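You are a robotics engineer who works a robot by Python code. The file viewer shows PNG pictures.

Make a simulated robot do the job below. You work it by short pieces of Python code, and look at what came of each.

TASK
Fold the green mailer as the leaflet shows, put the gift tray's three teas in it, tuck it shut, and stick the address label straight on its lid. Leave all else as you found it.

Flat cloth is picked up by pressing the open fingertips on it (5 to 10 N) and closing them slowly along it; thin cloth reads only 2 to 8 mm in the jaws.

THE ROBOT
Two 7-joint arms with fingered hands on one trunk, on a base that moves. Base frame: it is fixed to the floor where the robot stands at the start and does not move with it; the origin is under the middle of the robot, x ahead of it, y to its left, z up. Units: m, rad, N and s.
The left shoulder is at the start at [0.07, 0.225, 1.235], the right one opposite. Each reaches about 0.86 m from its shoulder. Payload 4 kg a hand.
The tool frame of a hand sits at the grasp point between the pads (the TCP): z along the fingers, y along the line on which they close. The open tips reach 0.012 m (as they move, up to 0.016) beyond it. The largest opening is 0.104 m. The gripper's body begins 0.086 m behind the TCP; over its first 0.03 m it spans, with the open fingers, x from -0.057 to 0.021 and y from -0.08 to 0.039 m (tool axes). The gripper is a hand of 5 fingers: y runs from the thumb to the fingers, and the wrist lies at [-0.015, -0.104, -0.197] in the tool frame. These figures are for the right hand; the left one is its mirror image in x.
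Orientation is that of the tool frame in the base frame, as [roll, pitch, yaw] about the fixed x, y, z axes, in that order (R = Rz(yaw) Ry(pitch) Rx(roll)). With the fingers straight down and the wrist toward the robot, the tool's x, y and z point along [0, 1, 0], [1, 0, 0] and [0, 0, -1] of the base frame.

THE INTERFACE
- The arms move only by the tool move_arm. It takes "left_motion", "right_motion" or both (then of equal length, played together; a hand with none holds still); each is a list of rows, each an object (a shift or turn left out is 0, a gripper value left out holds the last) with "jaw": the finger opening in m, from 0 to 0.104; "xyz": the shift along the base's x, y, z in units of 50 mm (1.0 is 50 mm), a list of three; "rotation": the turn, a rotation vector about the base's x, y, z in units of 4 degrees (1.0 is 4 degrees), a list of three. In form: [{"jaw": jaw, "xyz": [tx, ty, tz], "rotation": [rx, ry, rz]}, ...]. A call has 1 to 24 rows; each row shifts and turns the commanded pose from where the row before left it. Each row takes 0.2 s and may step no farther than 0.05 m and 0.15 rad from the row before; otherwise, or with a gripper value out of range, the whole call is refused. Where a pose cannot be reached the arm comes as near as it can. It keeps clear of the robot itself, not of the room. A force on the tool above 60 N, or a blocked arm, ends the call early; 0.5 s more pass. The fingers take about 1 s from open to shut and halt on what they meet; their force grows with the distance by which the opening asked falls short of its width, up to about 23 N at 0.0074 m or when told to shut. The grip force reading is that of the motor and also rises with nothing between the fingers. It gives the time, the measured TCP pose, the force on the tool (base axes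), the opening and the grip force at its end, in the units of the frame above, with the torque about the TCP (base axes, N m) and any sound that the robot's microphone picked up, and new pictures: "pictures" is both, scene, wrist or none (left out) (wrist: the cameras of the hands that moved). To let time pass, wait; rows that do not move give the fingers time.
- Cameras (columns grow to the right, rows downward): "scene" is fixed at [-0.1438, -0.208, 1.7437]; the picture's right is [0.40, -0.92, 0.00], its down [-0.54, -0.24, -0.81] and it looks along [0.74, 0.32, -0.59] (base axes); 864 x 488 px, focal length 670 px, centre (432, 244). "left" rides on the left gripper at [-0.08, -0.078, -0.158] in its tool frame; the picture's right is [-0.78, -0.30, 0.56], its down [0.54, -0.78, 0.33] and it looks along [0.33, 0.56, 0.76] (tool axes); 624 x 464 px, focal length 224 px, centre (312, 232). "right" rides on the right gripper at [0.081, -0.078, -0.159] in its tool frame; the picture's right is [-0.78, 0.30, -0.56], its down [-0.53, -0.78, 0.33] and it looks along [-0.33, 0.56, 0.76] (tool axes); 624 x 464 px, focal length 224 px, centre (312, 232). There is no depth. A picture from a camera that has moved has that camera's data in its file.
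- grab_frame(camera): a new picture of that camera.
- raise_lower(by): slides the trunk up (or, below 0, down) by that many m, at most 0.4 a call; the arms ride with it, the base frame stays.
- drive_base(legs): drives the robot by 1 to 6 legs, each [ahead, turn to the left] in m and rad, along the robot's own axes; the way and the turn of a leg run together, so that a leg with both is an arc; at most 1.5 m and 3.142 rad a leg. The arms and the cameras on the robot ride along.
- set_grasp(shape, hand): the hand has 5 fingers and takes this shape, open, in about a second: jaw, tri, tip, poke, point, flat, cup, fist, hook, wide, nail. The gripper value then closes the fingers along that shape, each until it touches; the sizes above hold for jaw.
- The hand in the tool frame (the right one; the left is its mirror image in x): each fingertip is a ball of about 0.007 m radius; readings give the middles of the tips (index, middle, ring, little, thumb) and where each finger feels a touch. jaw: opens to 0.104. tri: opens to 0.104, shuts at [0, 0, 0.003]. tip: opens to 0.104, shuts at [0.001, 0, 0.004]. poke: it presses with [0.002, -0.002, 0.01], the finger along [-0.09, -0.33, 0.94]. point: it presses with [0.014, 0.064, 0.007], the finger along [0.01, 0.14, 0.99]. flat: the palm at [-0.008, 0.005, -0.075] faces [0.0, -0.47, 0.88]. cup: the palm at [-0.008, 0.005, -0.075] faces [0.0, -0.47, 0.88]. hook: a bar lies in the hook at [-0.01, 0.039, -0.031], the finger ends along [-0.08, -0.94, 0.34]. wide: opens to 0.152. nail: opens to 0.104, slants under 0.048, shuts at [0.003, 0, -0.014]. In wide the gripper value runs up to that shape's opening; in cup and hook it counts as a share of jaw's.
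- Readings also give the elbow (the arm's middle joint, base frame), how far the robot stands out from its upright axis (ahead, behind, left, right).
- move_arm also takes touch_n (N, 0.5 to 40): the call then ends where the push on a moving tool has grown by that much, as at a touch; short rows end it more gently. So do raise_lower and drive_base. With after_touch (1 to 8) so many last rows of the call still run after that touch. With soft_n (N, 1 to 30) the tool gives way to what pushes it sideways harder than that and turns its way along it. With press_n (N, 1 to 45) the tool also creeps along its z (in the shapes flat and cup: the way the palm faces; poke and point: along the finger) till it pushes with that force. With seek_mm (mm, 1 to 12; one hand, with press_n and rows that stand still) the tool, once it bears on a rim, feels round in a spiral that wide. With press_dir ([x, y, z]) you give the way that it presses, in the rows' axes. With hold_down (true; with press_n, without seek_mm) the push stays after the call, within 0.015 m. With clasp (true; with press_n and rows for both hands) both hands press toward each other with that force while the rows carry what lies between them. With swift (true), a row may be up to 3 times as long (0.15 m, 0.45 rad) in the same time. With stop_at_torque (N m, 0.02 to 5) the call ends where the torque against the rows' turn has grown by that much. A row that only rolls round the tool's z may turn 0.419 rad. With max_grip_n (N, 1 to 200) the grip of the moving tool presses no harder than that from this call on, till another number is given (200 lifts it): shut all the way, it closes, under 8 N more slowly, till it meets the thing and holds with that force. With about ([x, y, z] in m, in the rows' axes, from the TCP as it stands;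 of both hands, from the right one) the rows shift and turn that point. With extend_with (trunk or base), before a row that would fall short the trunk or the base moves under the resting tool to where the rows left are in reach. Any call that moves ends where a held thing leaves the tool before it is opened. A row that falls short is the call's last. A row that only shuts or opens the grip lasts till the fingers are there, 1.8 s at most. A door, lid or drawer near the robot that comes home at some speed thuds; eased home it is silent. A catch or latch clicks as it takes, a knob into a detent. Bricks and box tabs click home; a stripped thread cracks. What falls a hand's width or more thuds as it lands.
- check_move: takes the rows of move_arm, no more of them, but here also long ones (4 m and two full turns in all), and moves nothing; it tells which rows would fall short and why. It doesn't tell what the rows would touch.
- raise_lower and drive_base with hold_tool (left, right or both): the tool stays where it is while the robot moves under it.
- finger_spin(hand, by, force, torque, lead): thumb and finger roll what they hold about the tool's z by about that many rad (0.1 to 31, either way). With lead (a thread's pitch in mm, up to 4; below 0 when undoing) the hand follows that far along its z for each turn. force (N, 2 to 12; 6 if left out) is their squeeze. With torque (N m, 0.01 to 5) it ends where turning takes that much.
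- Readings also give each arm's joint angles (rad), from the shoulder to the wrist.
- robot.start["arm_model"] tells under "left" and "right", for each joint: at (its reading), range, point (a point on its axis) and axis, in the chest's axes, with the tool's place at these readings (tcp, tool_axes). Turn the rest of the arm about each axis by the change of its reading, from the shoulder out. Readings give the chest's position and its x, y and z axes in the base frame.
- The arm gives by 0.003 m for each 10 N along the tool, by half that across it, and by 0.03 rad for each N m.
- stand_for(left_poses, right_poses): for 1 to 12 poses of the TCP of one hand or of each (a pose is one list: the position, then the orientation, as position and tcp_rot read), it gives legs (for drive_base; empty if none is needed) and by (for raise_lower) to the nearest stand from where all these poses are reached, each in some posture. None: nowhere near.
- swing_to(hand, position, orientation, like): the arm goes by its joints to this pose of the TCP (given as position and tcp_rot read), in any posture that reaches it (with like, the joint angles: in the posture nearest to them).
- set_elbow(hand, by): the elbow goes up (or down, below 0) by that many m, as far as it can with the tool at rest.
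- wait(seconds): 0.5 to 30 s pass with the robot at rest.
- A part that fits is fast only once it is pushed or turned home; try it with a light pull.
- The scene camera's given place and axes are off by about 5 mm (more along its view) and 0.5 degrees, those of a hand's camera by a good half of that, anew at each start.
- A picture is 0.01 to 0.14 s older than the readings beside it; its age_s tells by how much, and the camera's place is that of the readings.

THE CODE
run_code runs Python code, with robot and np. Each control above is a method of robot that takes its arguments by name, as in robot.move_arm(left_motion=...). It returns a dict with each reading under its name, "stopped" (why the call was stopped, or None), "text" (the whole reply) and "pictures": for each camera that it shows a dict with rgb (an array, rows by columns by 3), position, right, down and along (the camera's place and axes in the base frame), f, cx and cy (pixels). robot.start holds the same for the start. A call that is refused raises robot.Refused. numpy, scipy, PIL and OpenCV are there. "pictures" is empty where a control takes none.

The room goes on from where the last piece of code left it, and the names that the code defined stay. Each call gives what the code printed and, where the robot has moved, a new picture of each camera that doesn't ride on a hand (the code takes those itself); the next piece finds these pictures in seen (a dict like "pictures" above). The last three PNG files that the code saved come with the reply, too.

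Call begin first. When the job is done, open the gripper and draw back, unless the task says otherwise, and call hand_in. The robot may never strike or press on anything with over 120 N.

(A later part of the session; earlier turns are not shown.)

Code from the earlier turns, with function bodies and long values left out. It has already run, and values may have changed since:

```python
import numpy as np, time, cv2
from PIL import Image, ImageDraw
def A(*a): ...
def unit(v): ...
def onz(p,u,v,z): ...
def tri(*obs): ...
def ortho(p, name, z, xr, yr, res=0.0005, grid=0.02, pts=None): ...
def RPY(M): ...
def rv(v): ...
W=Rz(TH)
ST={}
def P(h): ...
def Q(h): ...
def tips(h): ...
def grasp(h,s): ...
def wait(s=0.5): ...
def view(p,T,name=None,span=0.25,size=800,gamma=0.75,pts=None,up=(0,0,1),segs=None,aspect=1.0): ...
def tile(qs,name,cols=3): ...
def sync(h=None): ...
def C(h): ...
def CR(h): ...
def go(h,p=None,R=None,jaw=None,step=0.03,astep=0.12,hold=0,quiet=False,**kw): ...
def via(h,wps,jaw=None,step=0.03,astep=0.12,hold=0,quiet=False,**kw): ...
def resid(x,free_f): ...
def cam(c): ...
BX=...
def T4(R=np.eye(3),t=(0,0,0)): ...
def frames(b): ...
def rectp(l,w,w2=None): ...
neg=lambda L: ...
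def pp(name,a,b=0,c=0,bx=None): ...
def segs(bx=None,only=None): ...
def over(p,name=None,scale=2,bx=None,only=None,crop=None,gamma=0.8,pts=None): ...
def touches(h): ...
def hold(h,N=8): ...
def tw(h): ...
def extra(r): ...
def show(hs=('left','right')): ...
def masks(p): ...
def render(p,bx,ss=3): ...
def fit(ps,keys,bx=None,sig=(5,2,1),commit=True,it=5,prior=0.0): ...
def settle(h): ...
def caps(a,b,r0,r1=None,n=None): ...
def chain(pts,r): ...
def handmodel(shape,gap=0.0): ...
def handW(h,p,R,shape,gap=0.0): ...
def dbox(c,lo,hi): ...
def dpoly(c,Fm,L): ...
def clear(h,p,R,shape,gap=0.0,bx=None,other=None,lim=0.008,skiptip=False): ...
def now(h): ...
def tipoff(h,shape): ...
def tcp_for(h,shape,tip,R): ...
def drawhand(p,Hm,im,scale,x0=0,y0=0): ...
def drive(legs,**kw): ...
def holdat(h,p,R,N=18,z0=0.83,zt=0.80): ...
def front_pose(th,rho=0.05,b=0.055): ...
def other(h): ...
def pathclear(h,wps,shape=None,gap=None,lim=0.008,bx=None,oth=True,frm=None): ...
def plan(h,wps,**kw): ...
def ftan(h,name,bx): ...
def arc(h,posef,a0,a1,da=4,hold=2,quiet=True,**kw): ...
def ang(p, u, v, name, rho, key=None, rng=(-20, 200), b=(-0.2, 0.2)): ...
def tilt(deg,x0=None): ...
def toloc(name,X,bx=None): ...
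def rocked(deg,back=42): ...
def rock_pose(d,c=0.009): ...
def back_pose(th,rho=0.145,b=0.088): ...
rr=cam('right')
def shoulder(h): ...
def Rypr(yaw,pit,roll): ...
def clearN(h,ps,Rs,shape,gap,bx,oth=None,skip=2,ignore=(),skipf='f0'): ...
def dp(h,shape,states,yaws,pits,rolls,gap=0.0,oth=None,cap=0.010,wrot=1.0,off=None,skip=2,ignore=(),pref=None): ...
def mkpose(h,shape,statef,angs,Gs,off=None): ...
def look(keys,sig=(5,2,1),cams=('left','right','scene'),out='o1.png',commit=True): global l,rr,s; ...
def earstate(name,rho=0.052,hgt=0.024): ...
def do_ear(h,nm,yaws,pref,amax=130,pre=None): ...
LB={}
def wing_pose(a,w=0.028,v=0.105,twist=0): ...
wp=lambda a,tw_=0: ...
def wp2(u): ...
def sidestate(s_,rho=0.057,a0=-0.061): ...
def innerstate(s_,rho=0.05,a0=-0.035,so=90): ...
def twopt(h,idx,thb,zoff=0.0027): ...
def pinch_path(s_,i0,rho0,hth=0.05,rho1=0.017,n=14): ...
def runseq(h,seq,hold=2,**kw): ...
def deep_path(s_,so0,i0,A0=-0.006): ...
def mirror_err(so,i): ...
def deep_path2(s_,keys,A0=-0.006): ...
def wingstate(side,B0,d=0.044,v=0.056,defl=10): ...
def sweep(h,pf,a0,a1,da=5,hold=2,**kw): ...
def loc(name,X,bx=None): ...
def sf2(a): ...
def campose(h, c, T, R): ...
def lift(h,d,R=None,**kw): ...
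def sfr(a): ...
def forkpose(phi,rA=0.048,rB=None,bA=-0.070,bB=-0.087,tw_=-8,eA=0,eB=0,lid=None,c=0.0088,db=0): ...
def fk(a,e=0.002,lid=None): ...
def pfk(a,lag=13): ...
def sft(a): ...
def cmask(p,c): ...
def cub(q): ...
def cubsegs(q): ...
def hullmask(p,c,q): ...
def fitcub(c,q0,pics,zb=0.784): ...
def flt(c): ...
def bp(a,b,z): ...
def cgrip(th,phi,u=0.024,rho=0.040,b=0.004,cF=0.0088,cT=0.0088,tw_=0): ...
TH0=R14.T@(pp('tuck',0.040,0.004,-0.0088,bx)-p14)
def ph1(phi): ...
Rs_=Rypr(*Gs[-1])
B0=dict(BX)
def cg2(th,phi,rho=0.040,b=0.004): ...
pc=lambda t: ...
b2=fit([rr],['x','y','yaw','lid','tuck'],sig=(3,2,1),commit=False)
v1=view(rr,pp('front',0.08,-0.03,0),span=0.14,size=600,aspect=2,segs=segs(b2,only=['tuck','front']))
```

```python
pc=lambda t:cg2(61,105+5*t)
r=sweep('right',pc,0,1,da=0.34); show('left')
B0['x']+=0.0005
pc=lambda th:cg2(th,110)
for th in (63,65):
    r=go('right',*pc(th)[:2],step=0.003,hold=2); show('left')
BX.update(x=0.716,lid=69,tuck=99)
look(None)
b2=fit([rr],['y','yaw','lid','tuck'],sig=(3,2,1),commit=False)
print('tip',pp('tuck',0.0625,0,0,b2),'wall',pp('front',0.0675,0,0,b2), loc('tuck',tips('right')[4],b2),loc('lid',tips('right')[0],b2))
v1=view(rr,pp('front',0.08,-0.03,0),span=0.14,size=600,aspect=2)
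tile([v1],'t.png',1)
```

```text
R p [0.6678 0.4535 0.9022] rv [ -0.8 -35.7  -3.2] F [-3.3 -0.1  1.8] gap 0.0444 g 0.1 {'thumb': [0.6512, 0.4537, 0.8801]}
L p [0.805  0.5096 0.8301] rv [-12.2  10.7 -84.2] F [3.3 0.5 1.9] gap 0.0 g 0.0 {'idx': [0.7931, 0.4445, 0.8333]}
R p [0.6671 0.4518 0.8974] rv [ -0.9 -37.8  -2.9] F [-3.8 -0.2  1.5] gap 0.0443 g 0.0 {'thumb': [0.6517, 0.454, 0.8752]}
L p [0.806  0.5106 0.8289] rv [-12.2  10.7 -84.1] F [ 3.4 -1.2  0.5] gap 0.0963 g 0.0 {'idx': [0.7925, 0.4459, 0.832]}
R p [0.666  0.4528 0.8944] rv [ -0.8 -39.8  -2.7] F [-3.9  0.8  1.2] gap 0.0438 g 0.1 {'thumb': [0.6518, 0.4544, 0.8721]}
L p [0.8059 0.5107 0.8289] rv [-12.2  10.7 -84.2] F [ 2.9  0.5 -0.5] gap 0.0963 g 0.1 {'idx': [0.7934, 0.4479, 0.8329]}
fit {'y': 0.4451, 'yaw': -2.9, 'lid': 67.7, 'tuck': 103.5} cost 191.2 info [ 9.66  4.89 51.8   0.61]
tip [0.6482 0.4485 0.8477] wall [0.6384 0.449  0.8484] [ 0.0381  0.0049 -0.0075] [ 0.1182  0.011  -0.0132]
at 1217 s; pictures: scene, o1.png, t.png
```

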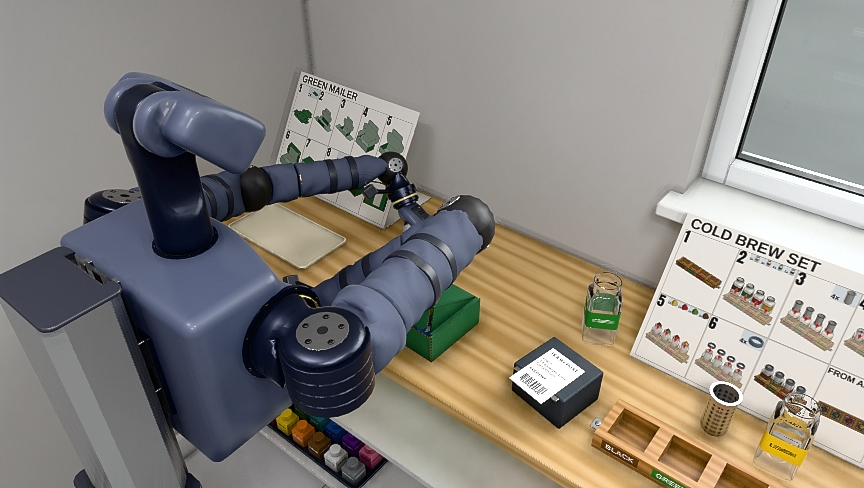

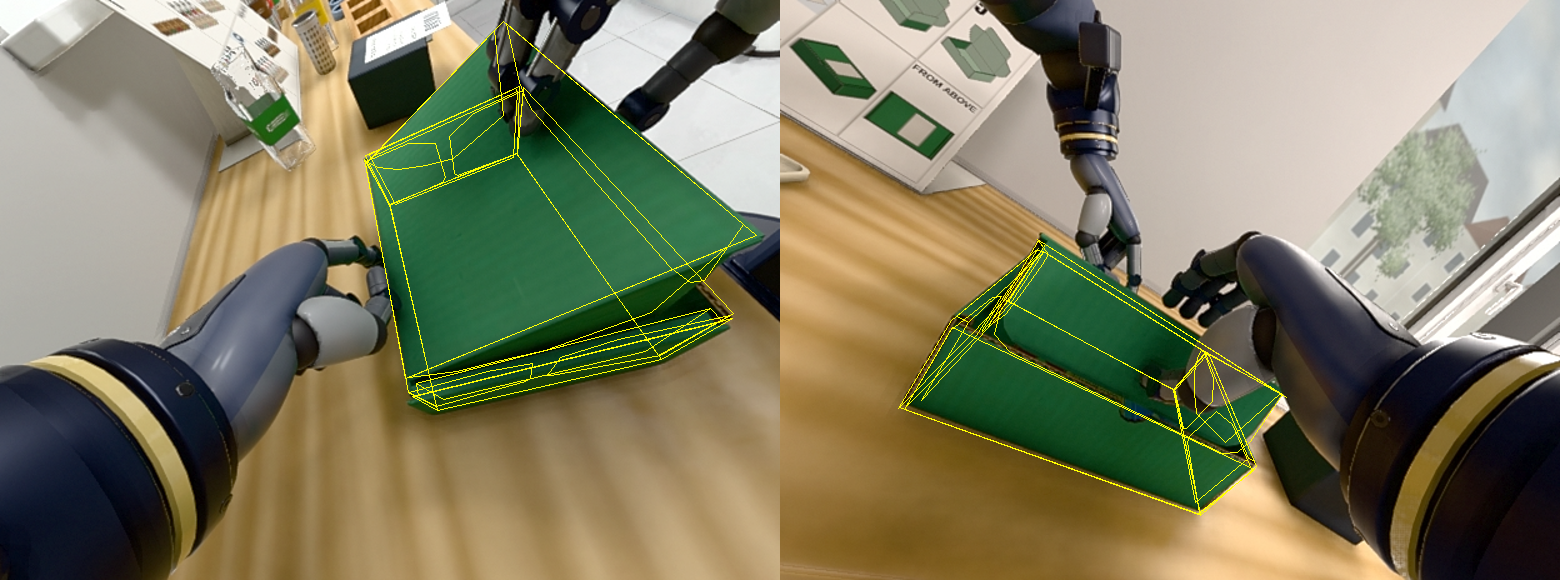

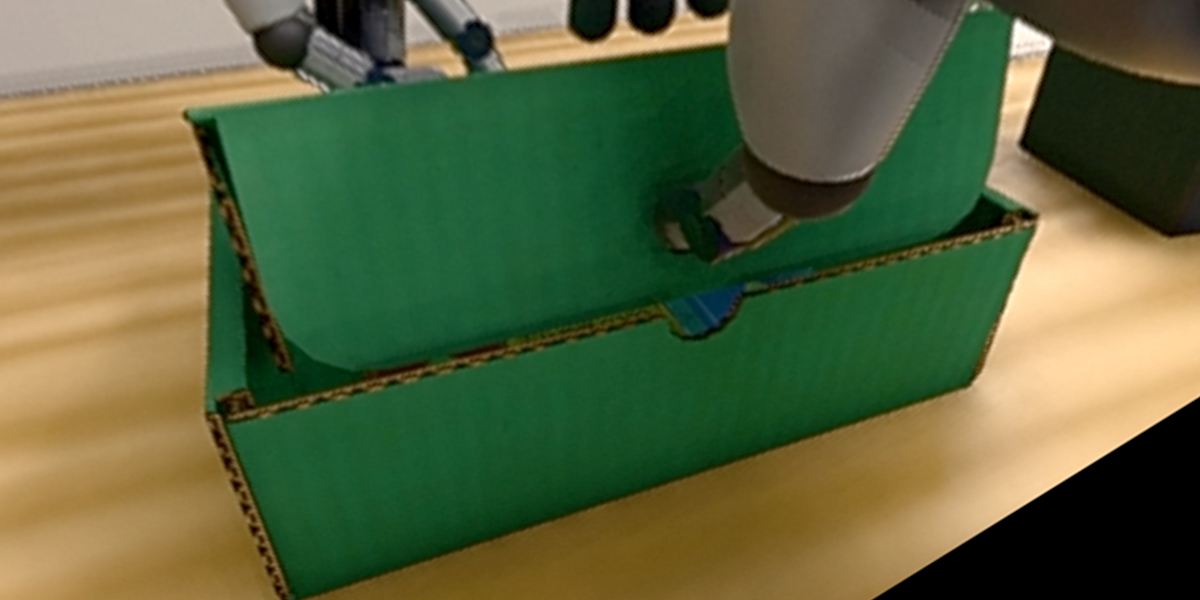

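```python
B0.update(x=0.7155,y=0.4452,yaw=-3.0)
def two(F,T_):
    y=unit(F-T_); D=np.linalg.norm(F-T_); x=frames(B0)['base'][:3,1]; x=unit(x-(x@y)*y); z=np.cross(x,y); R=np.c_[x,y,z]
    return (F+T_)/2-0.003*z,R,D-0.0145
def bxs(th,phi): 
    bx=dict(B0); bx['lid']=th+2; bx['tuck']=phi; return bx
t0=tips('right'); print(t0[4],t0[1], C('right')-P('right'))
# stage A: straight down 11 mm, a little back out
r=go('right',C('right')+A(-0.001,0,-0.011),CR('right'),step=0.003,hold=1); show('left')
l=cam('left'); rr=cam('right')
BX.update(lid=72,tuck=101); fit([rr],['lid','tuck'],sig=(3,2,1))
print(loc('lid',tips('right')[1]),loc('tuck',tips('right')[4]),pp('tuck',0.0625))
v1=view(rr,pp('front',0.08,-0.03,0),span=0.14,size=600,aspect=2)
tile([v1],'t.png',1)
```

```text
[0.6457 0.4535 0.8731] [0.6906 0.4408 0.9099] [ 0.0011 -0.0007 -0.0016]
R p [0.6649 0.4532 0.8824] rv [ -0.8 -39.8  -2.7] F [-3.5 -0.4  1.5] gap 0.0441 g 0.0 {'thumb': [0.6507, 0.4535, 0.861]}
L p [0.8059 0.5107 0.8284] rv [-12.2  10.7 -84.2] F [ 2.9  0.  -1.4] gap 0.0963 g 0.0 {'idx': [0.7937, 0.4464, 0.8336]}
fit {'lid': 72.0, 'tuck': 105.8} cost 143.4 info [36.05  0.34]
[ 0.1137 -0.0055 -0.0107] [ 0.0389  0.0051 -0.0104] [0.6512 0.4488 0.8366]
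at 1219 s; pictures: scene, t.png
```

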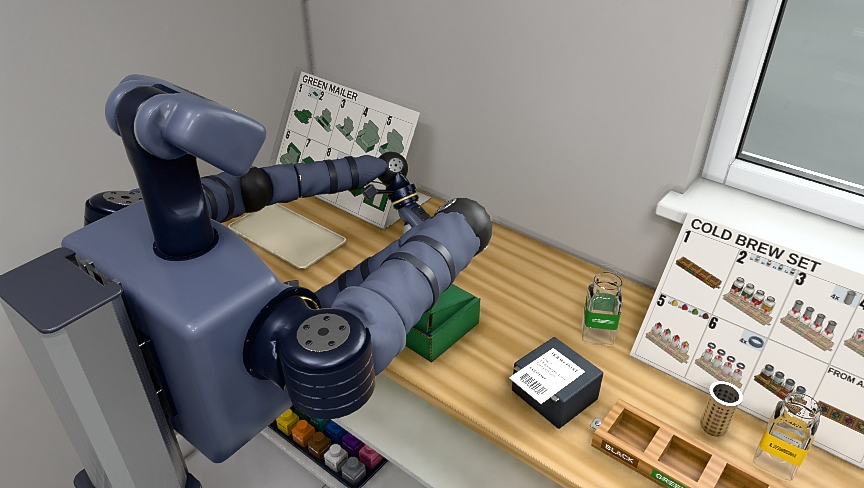

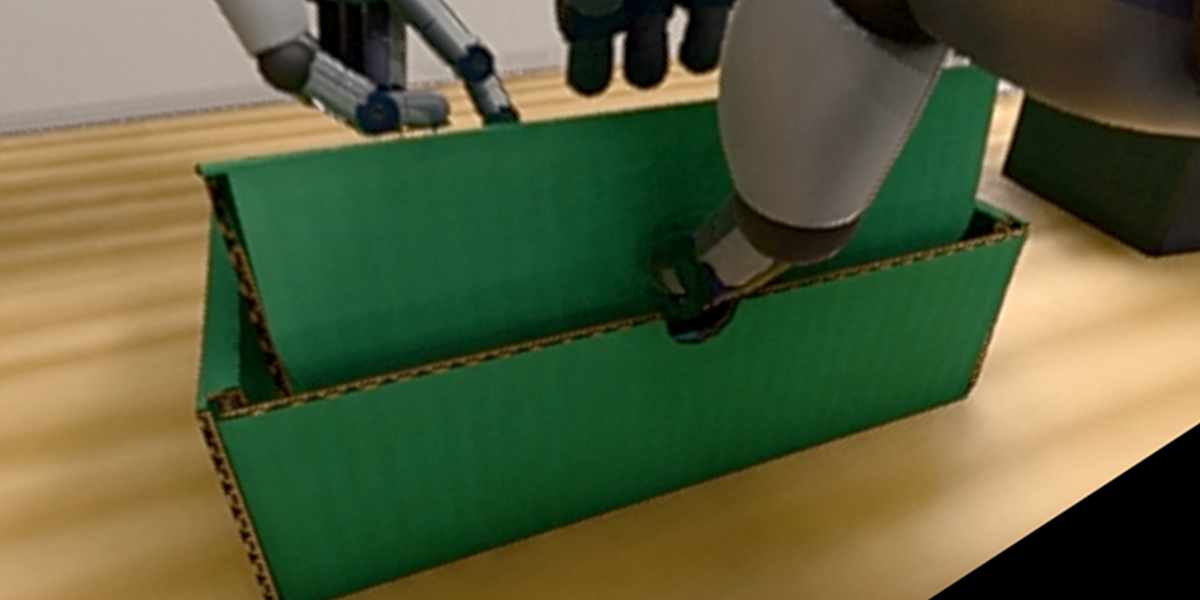

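```python
bx=bxs(70,100)
F0=pp('lid',0.1135,0.004,-0.0085,bx); T0=C('right')+CR('right')@TH0
print(F0,T0,two(F0,T0)[2])
def Fp(th,u=0.0325,c=0.008): return pp('lid',0.146-u,0.004,-c,bxs(th,100))
def Tp(a,z): 
    p=pp('base',a,0.004,0,B0); p[2]=z; return p
print(loc('base',T0,B0))
sq=[]
p,R,g_=two(Fp(70.3),T0+A(-0.001,0,0.001)); r=go('right',p,R,step=0.002,astep=0.03,hold=1)
for th,a,z in ((70.6,-0.076,0.864),(70.9,-0.085,0.866),(71.2,-0.094,0.867)):
    p,R,g_=two(Fp(th),Tp(a,z)); sq.append((None,p,R,g_)); print(np.round(p,4),round(g_,4))
r=runseq('right',sq); show('left')
gk=sq[-1][3]; Rk=sq[-1][2]; offF=Rk.T@(Fp(71.2)-sq[-1][1])
def pl_(th):
    R=rv(frames(B0)['base'][:3,1]*np.radians(np.interp(th,[71.2,90],[0,4])))@Rk
    return Fp(th,u=np.interp(th,[71.2,90],[0.0325,0.030]))-R@offF,R,bxs(th,95)
for th in (75,80,85,90): print(th,flt(clear('right',*pl_(th)[:2],'jaw',gk,bx=pl_(th)[2],lim=0.015)))
r=sweep('right',pl_,71.2,80,da=1.5); show('left')
rr=cam('right'); l=cam('left')
v1=view(rr,pp('front',0.06,-0.03,0),span=0.16,size=600,aspect=2)
tile([v1],'t.png',1)
```

```text
[0.6889 0.4506 0.8958] [0.6456 0.4532 0.8606] 0.04132340434825805
[-0.0702  0.0044  0.0796]
R p [0.6642 0.4542 0.8822] rv [ -1.  -37.   -3.2] F [-2.8 -0.4  0.7] gap 0.0444 g 0.1 {'thumb': [0.6475, 0.4551, 0.8607]}
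[0.6624 0.452  0.8816] 0.0426
[0.6581 0.4522 0.8825] 0.0491
[0.6537 0.4524 0.8828] 0.0565
R p [0.6546 0.452  0.883 ] rv [ -0.3 -21.8  -3.2] F [0.  0.3 0. ] gap 0.0558 g 0.0 {'mid': [0.6882, 0.4369, 0.8851]}
L p [0.8035 0.5088 0.8308] rv [-12.3  10.9 -84.6] F [-0.4  0.4  0.3] gap 0.0963 g 0.0 
75 {'f1/lid': -1}
80 {'f1/lid': -1}
85 {'f1/lid': -2}
90 {'f1/lid': -2}
R p [0.6466 0.4555 0.8691] rv [ -0.5 -19.7  -3.2] F [1.9 0.3 2.8] gap 0.0568 g 0.1 {'mid': [0.6821, 0.4422, 0.8696]}
L p [0.8037 0.5089 0.8308] rv [-12.3  10.9 -84.6] F [-0.2 -0.1 -0.5] gap 0.0 g 0.0
at 1223 s; pictures: scene, t.png
```

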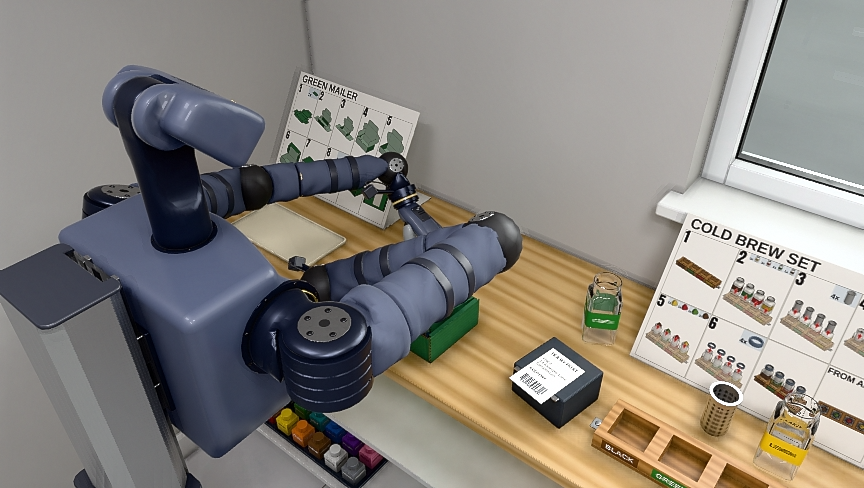

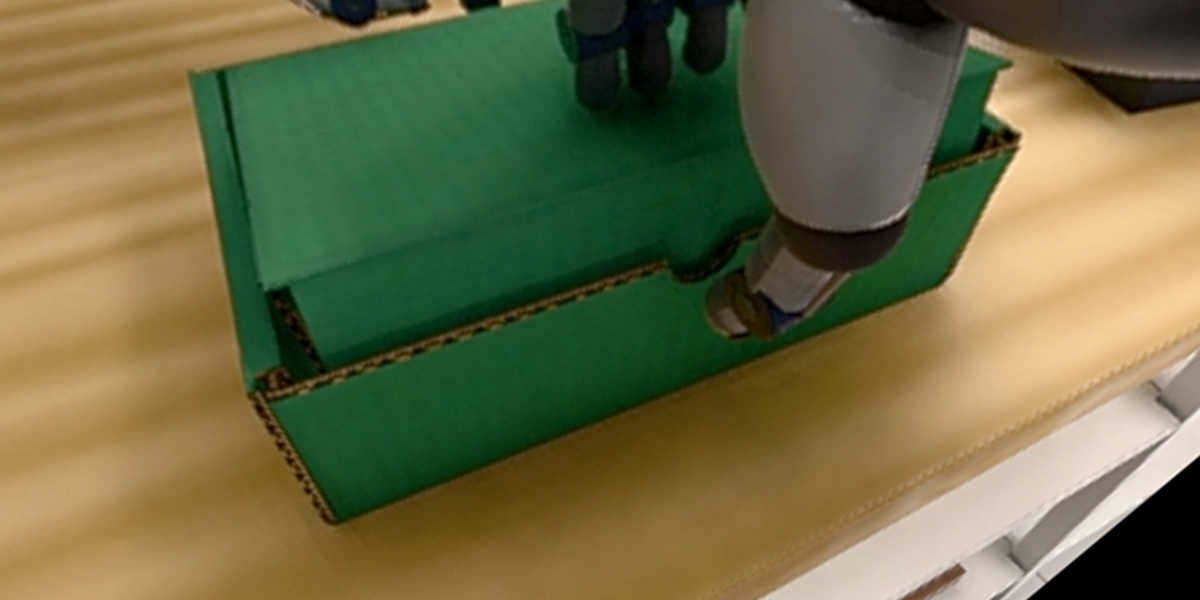

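```python
r=go('right',C('right')+A(-0.001,0,-0.012),CR('right'),step=0.003,hold=1); print(extra(r))
r=go('right',C('right')+A(0,0,-0.008),CR('right'),step=0.002,touch_n=6,hold=1); print(extra(r))
r=wait(0.5); show()
rr=cam('right'); l=cam('left')
v1=view(rr,pp('front',0.06,-0.03,0),span=0.16,size=500,aspect=2)
v2=view(l,pp('base',0,0.06,0.06),span=0.16,size=500,aspect=2)
tile([v1,v2],'t.png',1)
```

```text
R p [0.6452 0.4532 0.8567] rv [ -0.5 -19.6  -3.2] F [ 0.9 -1.   0.3] gap 0.0565 g 0.1 {'mid': [0.6803, 0.4408, 0.8567]}

R p [0.6458 0.4539 0.8477] rv [ -0.5 -19.6  -3.2] F [ 0.3 -0.8  1.2] gap 0.0565 g 0.0 {'mid': [0.6828, 0.4415, 0.8475]}

L p [0.8036 0.509  0.8309] rv [-12.3  10.9 -84.6] F [-0.1  0.3 -0.5] gap 0.0 g 0.0 
R p [0.6459 0.454  0.8477] rv [ -0.5 -19.6  -3.2] F [ 0.   0.  -0.5] gap 0.0565 g 0.1
at 1227 s; pictures: scene, t.png
```

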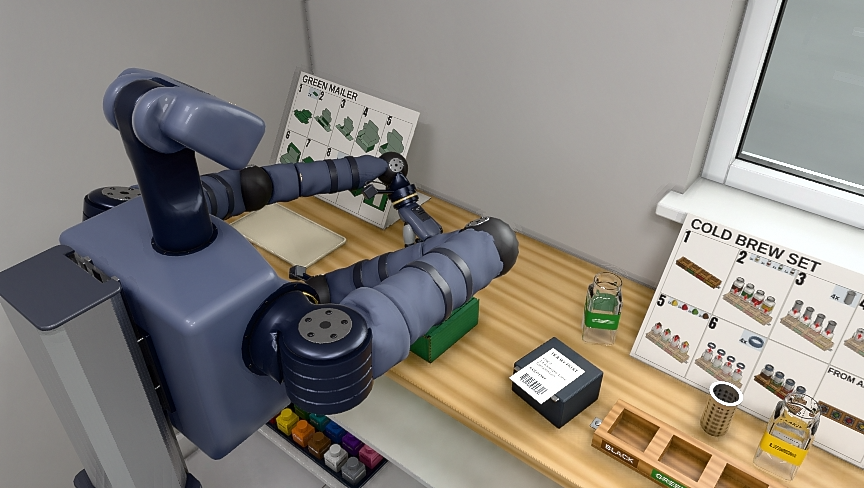

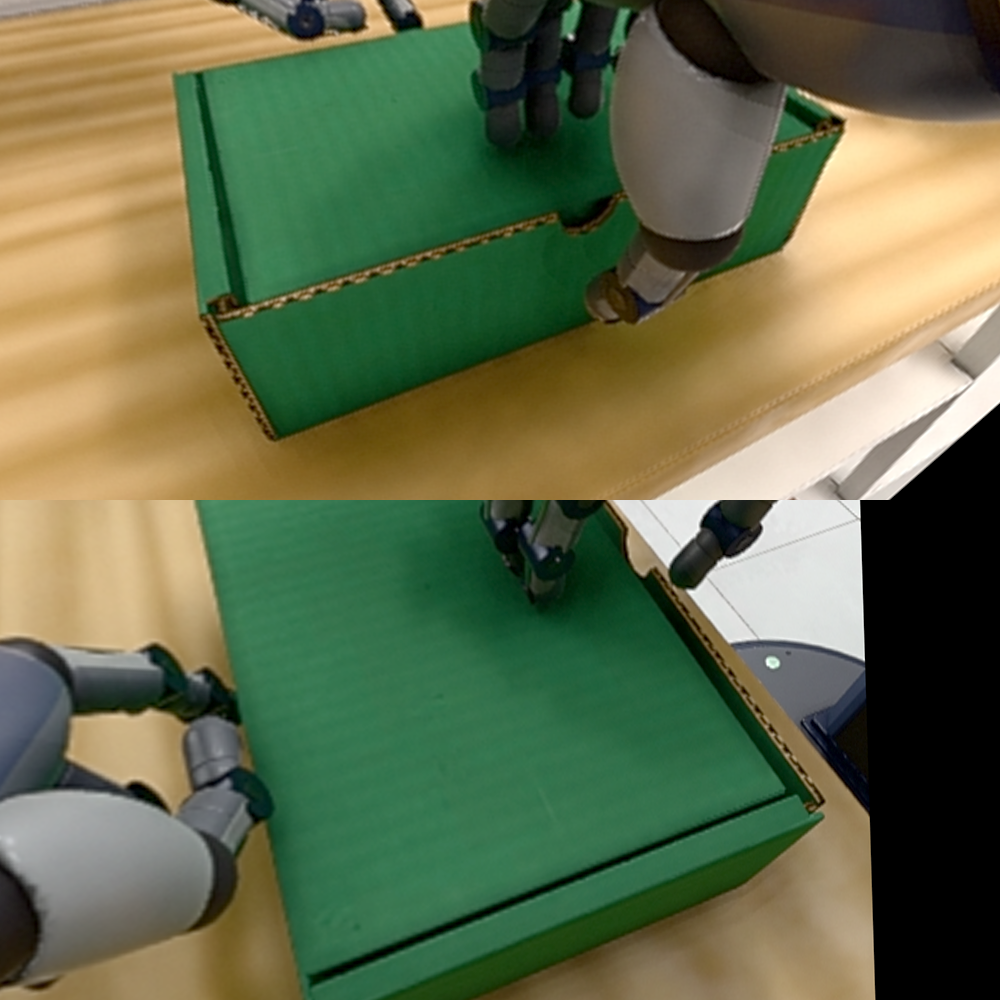

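```python
print(tips('right')[4],tips('right')[1])
Rn=rv(frames(B0)['base'][:3,1]*np.radians(-6))@CR('right')
thoff=Q('right').T@(tips('right')[4]-P('right'))
t1_=A(0.619,0.4505,0.8335)
print(t1_-Rn@thoff+Rn@offF)
r=go('right',t1_-Rn@thoff,Rn,step=0.004,hold=1)
r=go('right',C('right')+A(0.022,-0.001,0),Rn,step=0.002,touch_n=5)
show('left'); print(tips('right')[4])
l=cam('left'); v1=view(l,pp('base',0,0.06,0.06),span=0.16,size=500,aspect=2)
r=go('right',C('right')+A(-0.02,0,0.005),Rn,step=0.004,hold=2)
l=cam('left'); v2=view(l,pp('base',0,0.06,0.06),span=0.16,size=500,aspect=2)
tile([v1,v2],'t.png',1)
```

```text
[0.6137 0.4555 0.8327] [0.6799 0.4409 0.8555]
[0.6827 0.4475 0.8645]
R p [0.6494 0.4503 0.8514] rv [ -0.7 -25.6  -3.2] F [-0.6  0.2  0.6] gap 0.0568 g 0.1 
R p [0.6715 0.4516 0.8526] rv [ -0.7 -25.5  -3. ] F [-4.2 -0.8  1.1] gap 0.0588 g 0.0 {'thumb': [0.6439, 0.4532, 0.8341]}
L p [0.8062 0.5093 0.8293] rv [-12.2  10.8 -84.4] F [2.8 0.1 0.2] gap 0.0959 g 0.1 {'idx': [0.7937, 0.4455, 0.8316]}
[0.6376 0.4538 0.833 ]
R p [0.6528 0.4499 0.8581] rv [ -0.6 -25.7  -3. ] F [ 0.3 -0.1 -0.1] gap 0.0561 g 0.0
at 1233 s; pictures: scene, t.png
```

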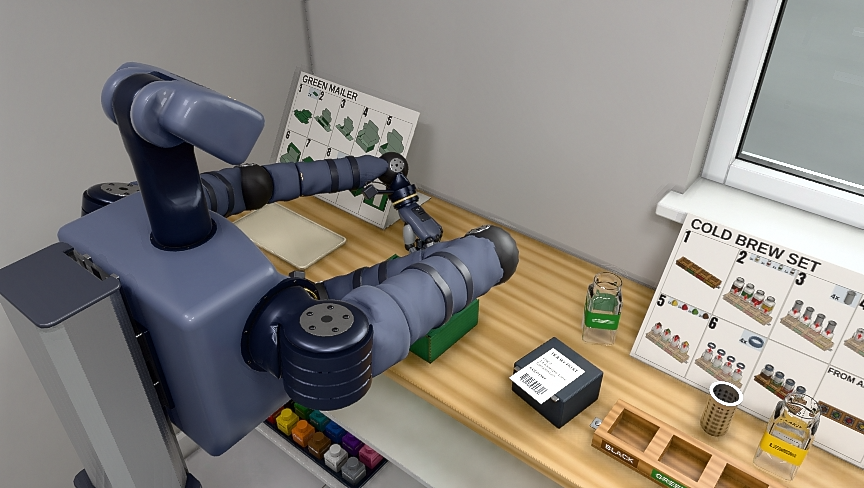

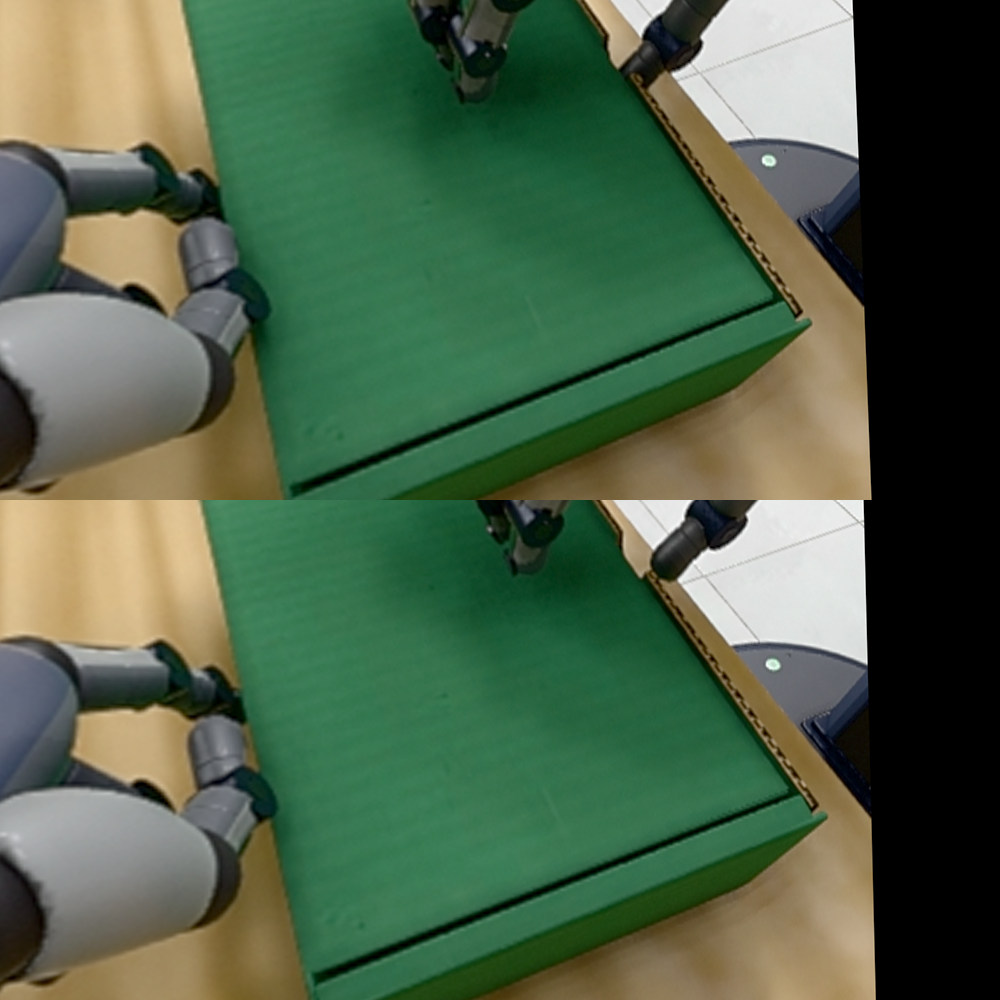

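```python
BX.update(front=90,back=90,lid=90.5,tuck=90,x=0.718,y=0.4455)
r=via('right',[(C('right')+A(-0.005,0,0.05),CR('right')),(A(0.66,0.30,0.93),Rypr(15,-5,0))])
wl_=[(C('left')+A(0.012,0,0),Rs_),(C('left')+A(0.012,0.02,0.07),Rs_),(A(0.76,0.62,0.93),Rypr(-70,0,-5))]
ok=plan('left',wl_,shape='point')
r=via('left',wl_,step=0.02,hold=1)
look(['x','y','yaw','lid'],sig=(5,2,1))
print(ST['right']['el'],shoulder('right'))
```

```text
R p [0.6619 0.3013 0.9296] rv [ 1.  -5.1 15. ] F [0.4 0.2 0.2] gap 0.0562 g 0.0 
clear: {'f0/back': (7, 1), 'f0/lid': (8, 1)} | every row is in reach
L p [0.7598 0.6188 0.9293] rv [ -4.4   2.8 -70.3] F [-1.1  0.4  0.1] gap 0.0959 g 0.0 
fit {'x': 0.7148, 'y': 0.4459, 'yaw': -3.3, 'lid': 90.5} cost 209.9 info [12.8   8.35  5.35  0.  ]
[ 0.4996 -0.0313  1.225 ] [0.2816 0.2096 1.158 ]
at 1237 s; pictures: scene, o1.png
```

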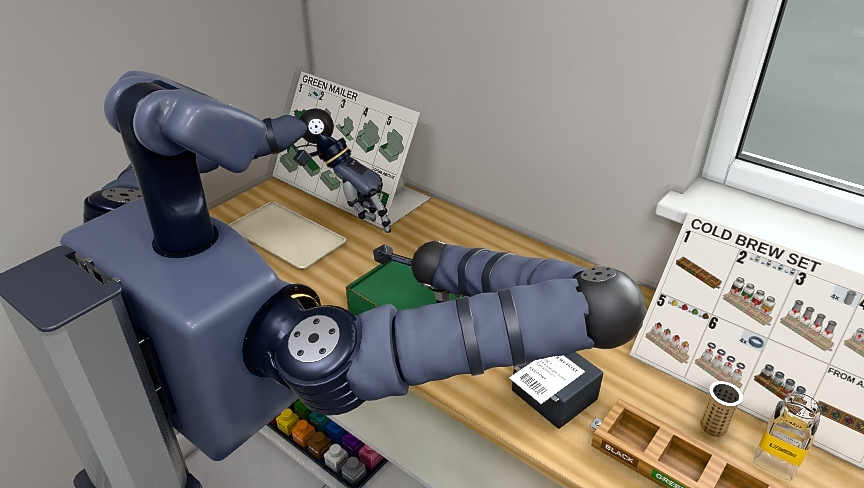

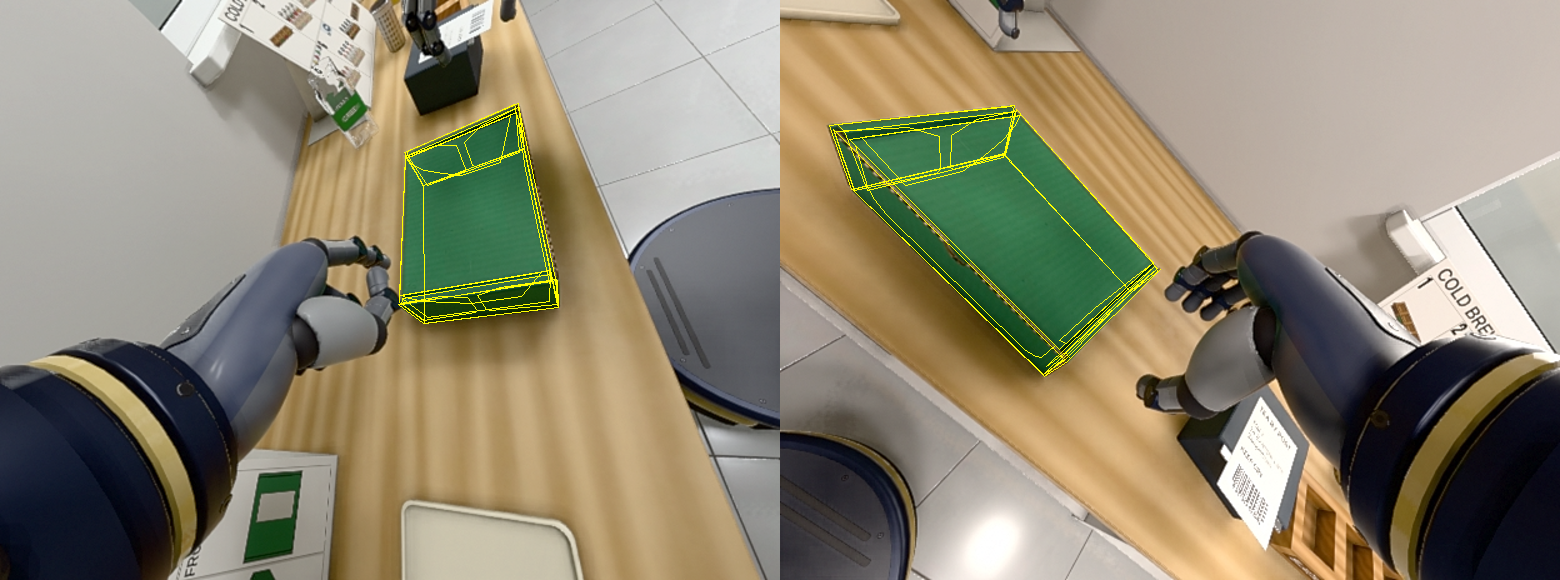

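```python
r=grasp('left','fist'); sync('left')
Rv=Rypr(-60,-15,0); pv=campose('left',A(0.745,0.735,1.0),None,Rv); print(pv)
ok=plan('left',[(pv+A(-0.03,0,0.04),Rv),(pv,Rv)],shape='fist')
print(clear('left',pv,Rv,'fist',lim=0.05))
if ok[1] and not ok[0]:
    r=via('left',[(pv+A(-0.03,0,0.04),Rv),(pv,Rv)],hold=2)
    lf=cam('left')
    tile([view(lf,A(0.945,0.80,0.84),span=0.16,size=700,aspect=1.8,gamma=0.9)],'t.png',1)
    Image.fromarray(lf['rgb']).resize((1248,928),Image.BICUBIC).save('t2.png')
```

```text
[0.8724 0.6743 0.8676]
clear: {} | every row is in reach
{'f2/leaf': 44, 'palm/leaf2': 41}
L p [0.8723 0.674  0.8661] rv [ -7.6 -13.3 -59.3] F [-0.2  0.6 -0.2] gap 0.0 g 0.1
at 1241 s; pictures: scene, t.png, t2.png
```

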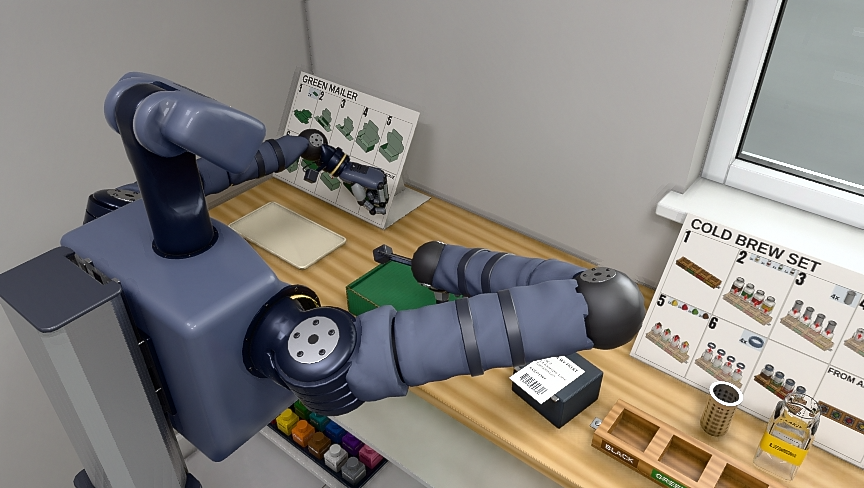

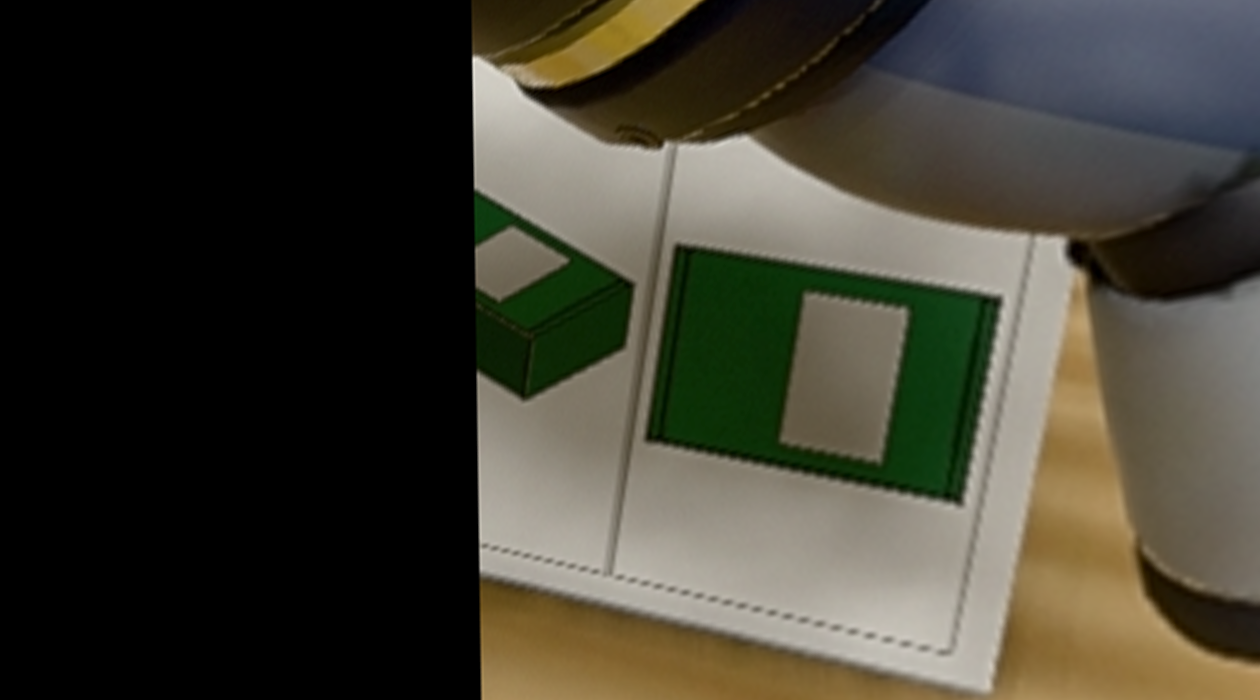

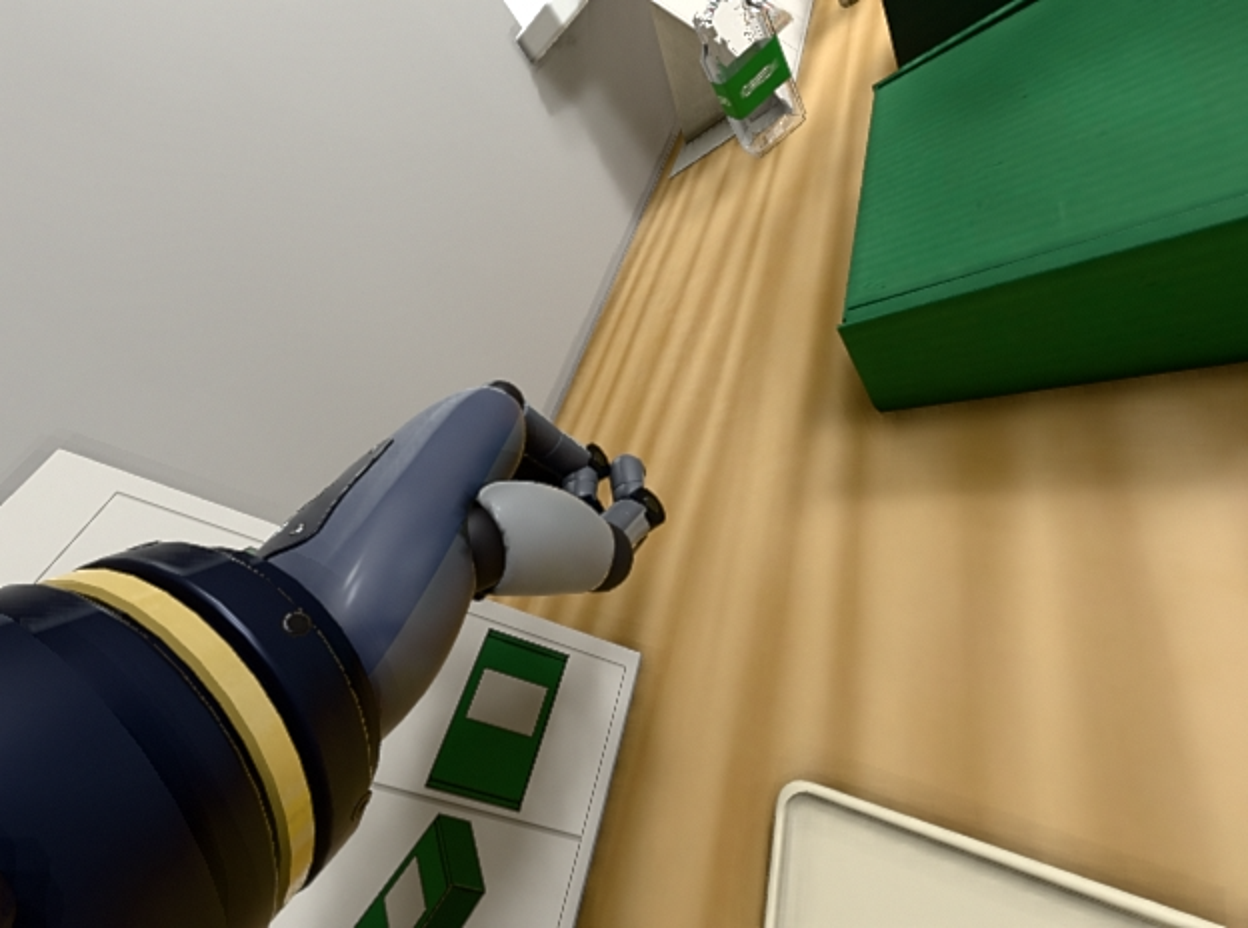

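```python
Hm_=cv2.getPerspectiveTransform(np.float32([[676,245],[1003,297],[961,505],[647,440]]),np.float32([[0.076,0.118],[0.076,-0.118],[-0.076,-0.118],[-0.076,0.118]]))
Lq=cv2.perspectiveTransform(np.float32([[[804,292],[909,307],[882,465],[780,443]]]),Hm_)[0]; print(Lq,Lq.mean(0))
r=via('left',[(pv+A(-0.06,0,0.05),Rv),(A(0.68,0.68,0.95),Rypr(-60,0,0))],quiet=True)
print(LB)
Rv1=Rypr(0,-5,0); p1=campose('right',A(0.56,0.16,1.06),None,Rv1); print(p1)
ok=plan('right',[(A(0.66,0.2,0.94),Rv1),(p1,Rv1)],gap=0.056)
print(ST['right']['q'])
```

```text
[[ 0.0569  0.0181]
 [ 0.0585 -0.0569]
 [-0.0586 -0.0587]
 [-0.0575  0.0169]] [-0.0002 -0.0201]
{'fl': array([0.6381, 0.1593, 0.8541]), 'fr': array([0.622 , 0.0835, 0.8545]), 'bl': array([0.7498, 0.1346, 0.8559]), 'br': array([0.7339, 0.0599, 0.8555]), 'Dbr': array([0.7538, 0.0349, 0.8534]), 'Dfr': array([0.6521, 0.0563, 0.8533]), 'Dfl': array([0.6794, 0.1725, 0.8507])}
[0.6516 0.079  0.9084]
clear: {} | every row is in reach
[ 1.911  0.866 -2.105  2.388  0.733 -1.073  1.546]
at 1243 s; pictures: scene
```

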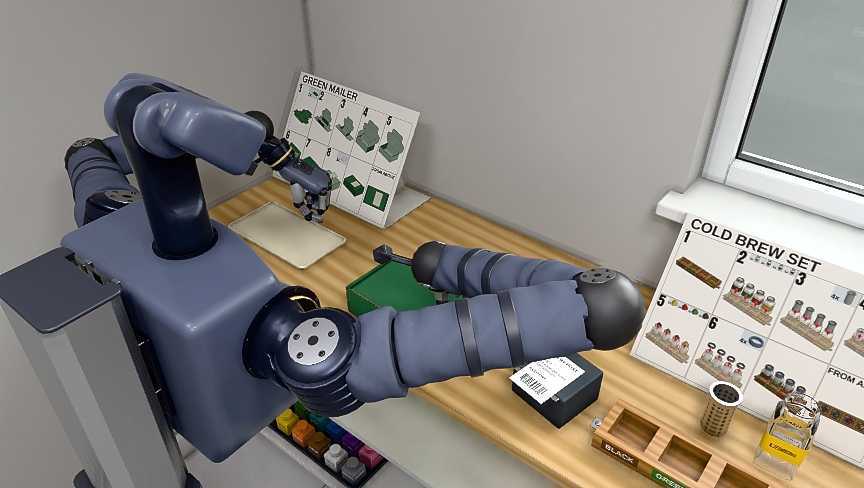

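```python
r=via('right',[(A(0.66,0.2,0.94),Rv1),(p1+A(0.02,-0.02,0),Rv1)],hold=2)
d1=cam('right'); print(ST['right']['el'])
Rv2=Rypr(-25,-10,0); p2=campose('right',A(0.60,0.22,1.04),None,Rv2); print(p2)
ok=plan('right',[(p2,Rv2)],gap=0.056)
if ok[1] and not ok[0]:
    r=go('right',p2,Rv2,hold=2); d2=cam('right')
tile([view(d1,A(0.69,0.11,0.85),span=0.2,size=700,gamma=1),view(d2,A(0.69,0.11,0.85),span=0.2,size=700,gamma=1)],'t.png',2)
```

```text
R p [0.6726 0.0595 0.9088] rv [ 0.  -5.1  0.1] F [ 1.1  0.5 -0.9] gap 0.0562 g 0.0 
[ 0.2966 -0.1183  1.1477]
[0.6604 0.1025 0.897 ]
clear: {} | every row is in reach
R p [0.6612 0.1031 0.8966] rv [ -2.2  -9.9 -24.8] F [-0.   0.4 -0.1] gap 0.0562 g 0.0
at 1247 s; pictures: scene, t.png
```

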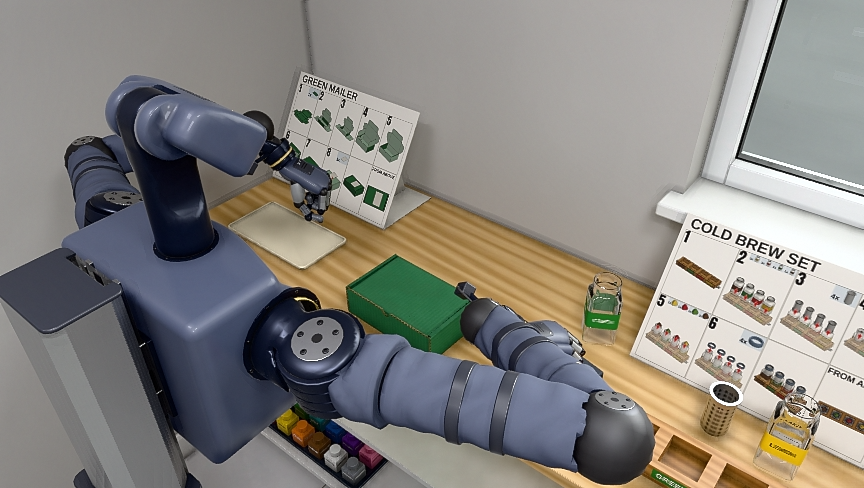

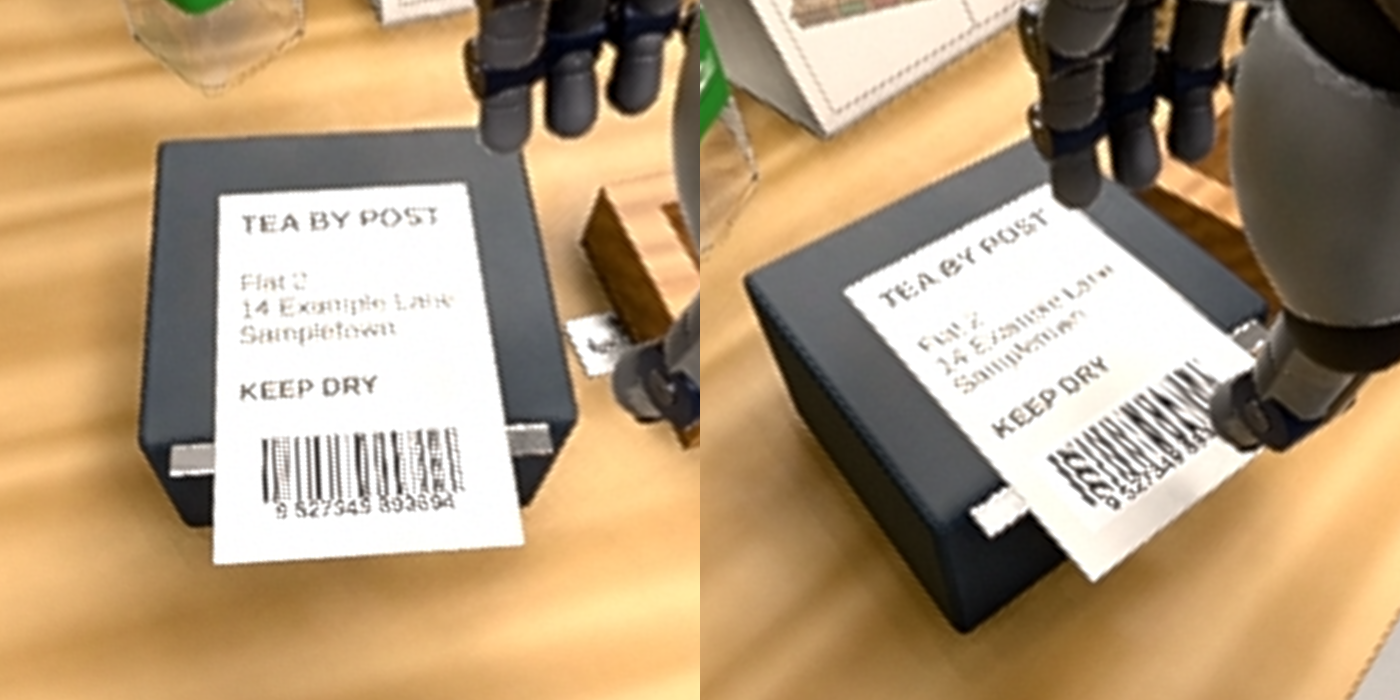

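```python
V1=view(d1,A(0.69,0.11,0.85),span=0.2,size=700,gamma=1); V2=view(d2,A(0.69,0.11,0.85),span=0.2,size=700,gamma=1)
print(tri((V1,220,193),(V2,143,289)),tri((V1,214,564),(V2,393,581)),tri((V1,170,476),(V2,291,538)))
LC={k:onz(V1,u,v,0.855) for k,(u,v) in dict(bl=(220,193),br=(467,182),fr=(525,545),fl=(214,564)).items()}
print(LC, np.linalg.norm(LC['bl']-LC['fl']),np.linalg.norm(LC['fl']-LC['fr']),np.linalg.norm(LC['bl']-LC['br']))
ax=unit(LC['bl']+LC['br']-LC['fl']-LC['fr']); lyaw=np.degrees(np.arctan2(ax[1],ax[0])); print(lyaw)
fm=(LC['fl']+LC['fr'])/2
print('bar',(onz(V1,170,476,0.853)-fm)@ax,(onz(V1,553,453,0.853)-fm)@ax)
def toB(p,R): return [float(x) for x in np.r_[W@p,RPY(W@R)]]
pk=fm+0.010*ax; Rk_=Rypr(lyaw,-90,0)
pp_=bp(-0.047,-0.02,0.885); Rpl=Rypr(BX['yaw'],-71,0)
RP=[toB(pk-0.05*ax,Rk_),toB(pk,Rk_),toB(pk+A(-0.02,0,0.06),Rk_),toB(pp_+A(0,0,0.04),Rpl),toB(pp_,Rpl),toB(pp_+A(-0.05,0,0.01),Rpl)]
Rl_=Rypr(-70,-10,0)
LP=[toB(tcp_for('left','point',bp(0.045,-0.02,0.865),Rl_),Rl_),toB(tcp_for('left','point',bp(-0.04,-0.04,0.857),Rl_),Rl_)]
r=robot.stand_for(right_poses=RP); print(r['text'][:600])
r=robot.stand_for(right_poses=RP,left_poses=LP); print(r['text'][:600])
```

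```text
(array([0.7491, 0.1347, 0.8569]), [array([0.8, 3.7]), array([-2.4, -3.2])]) (array([0.6376, 0.1588, 0.8563]), [array([0.2, 2.7]), array([-1.8, -2.3])]) (array([0.6631, 0.1654, 0.8554]), [array([0.3, 3.1]), array([-2.1, -2.7])])
{'bl': array([0.7522, 0.1346, 0.855 ]), 'br': array([0.7356, 0.059 , 0.855 ]), 'fr': array([0.6226, 0.0841, 0.855 ]), 'fl': array([0.6387, 0.1589, 0.855 ])} 0.11609243702132196 0.07649062868654839 0.07738992830019605
-12.27169917488796
bar 0.024118488614375443 0.024569523218584507
legs: []
by: 0.0
legs: []
by: 0.0
at 1247 s; pictures: scene
```

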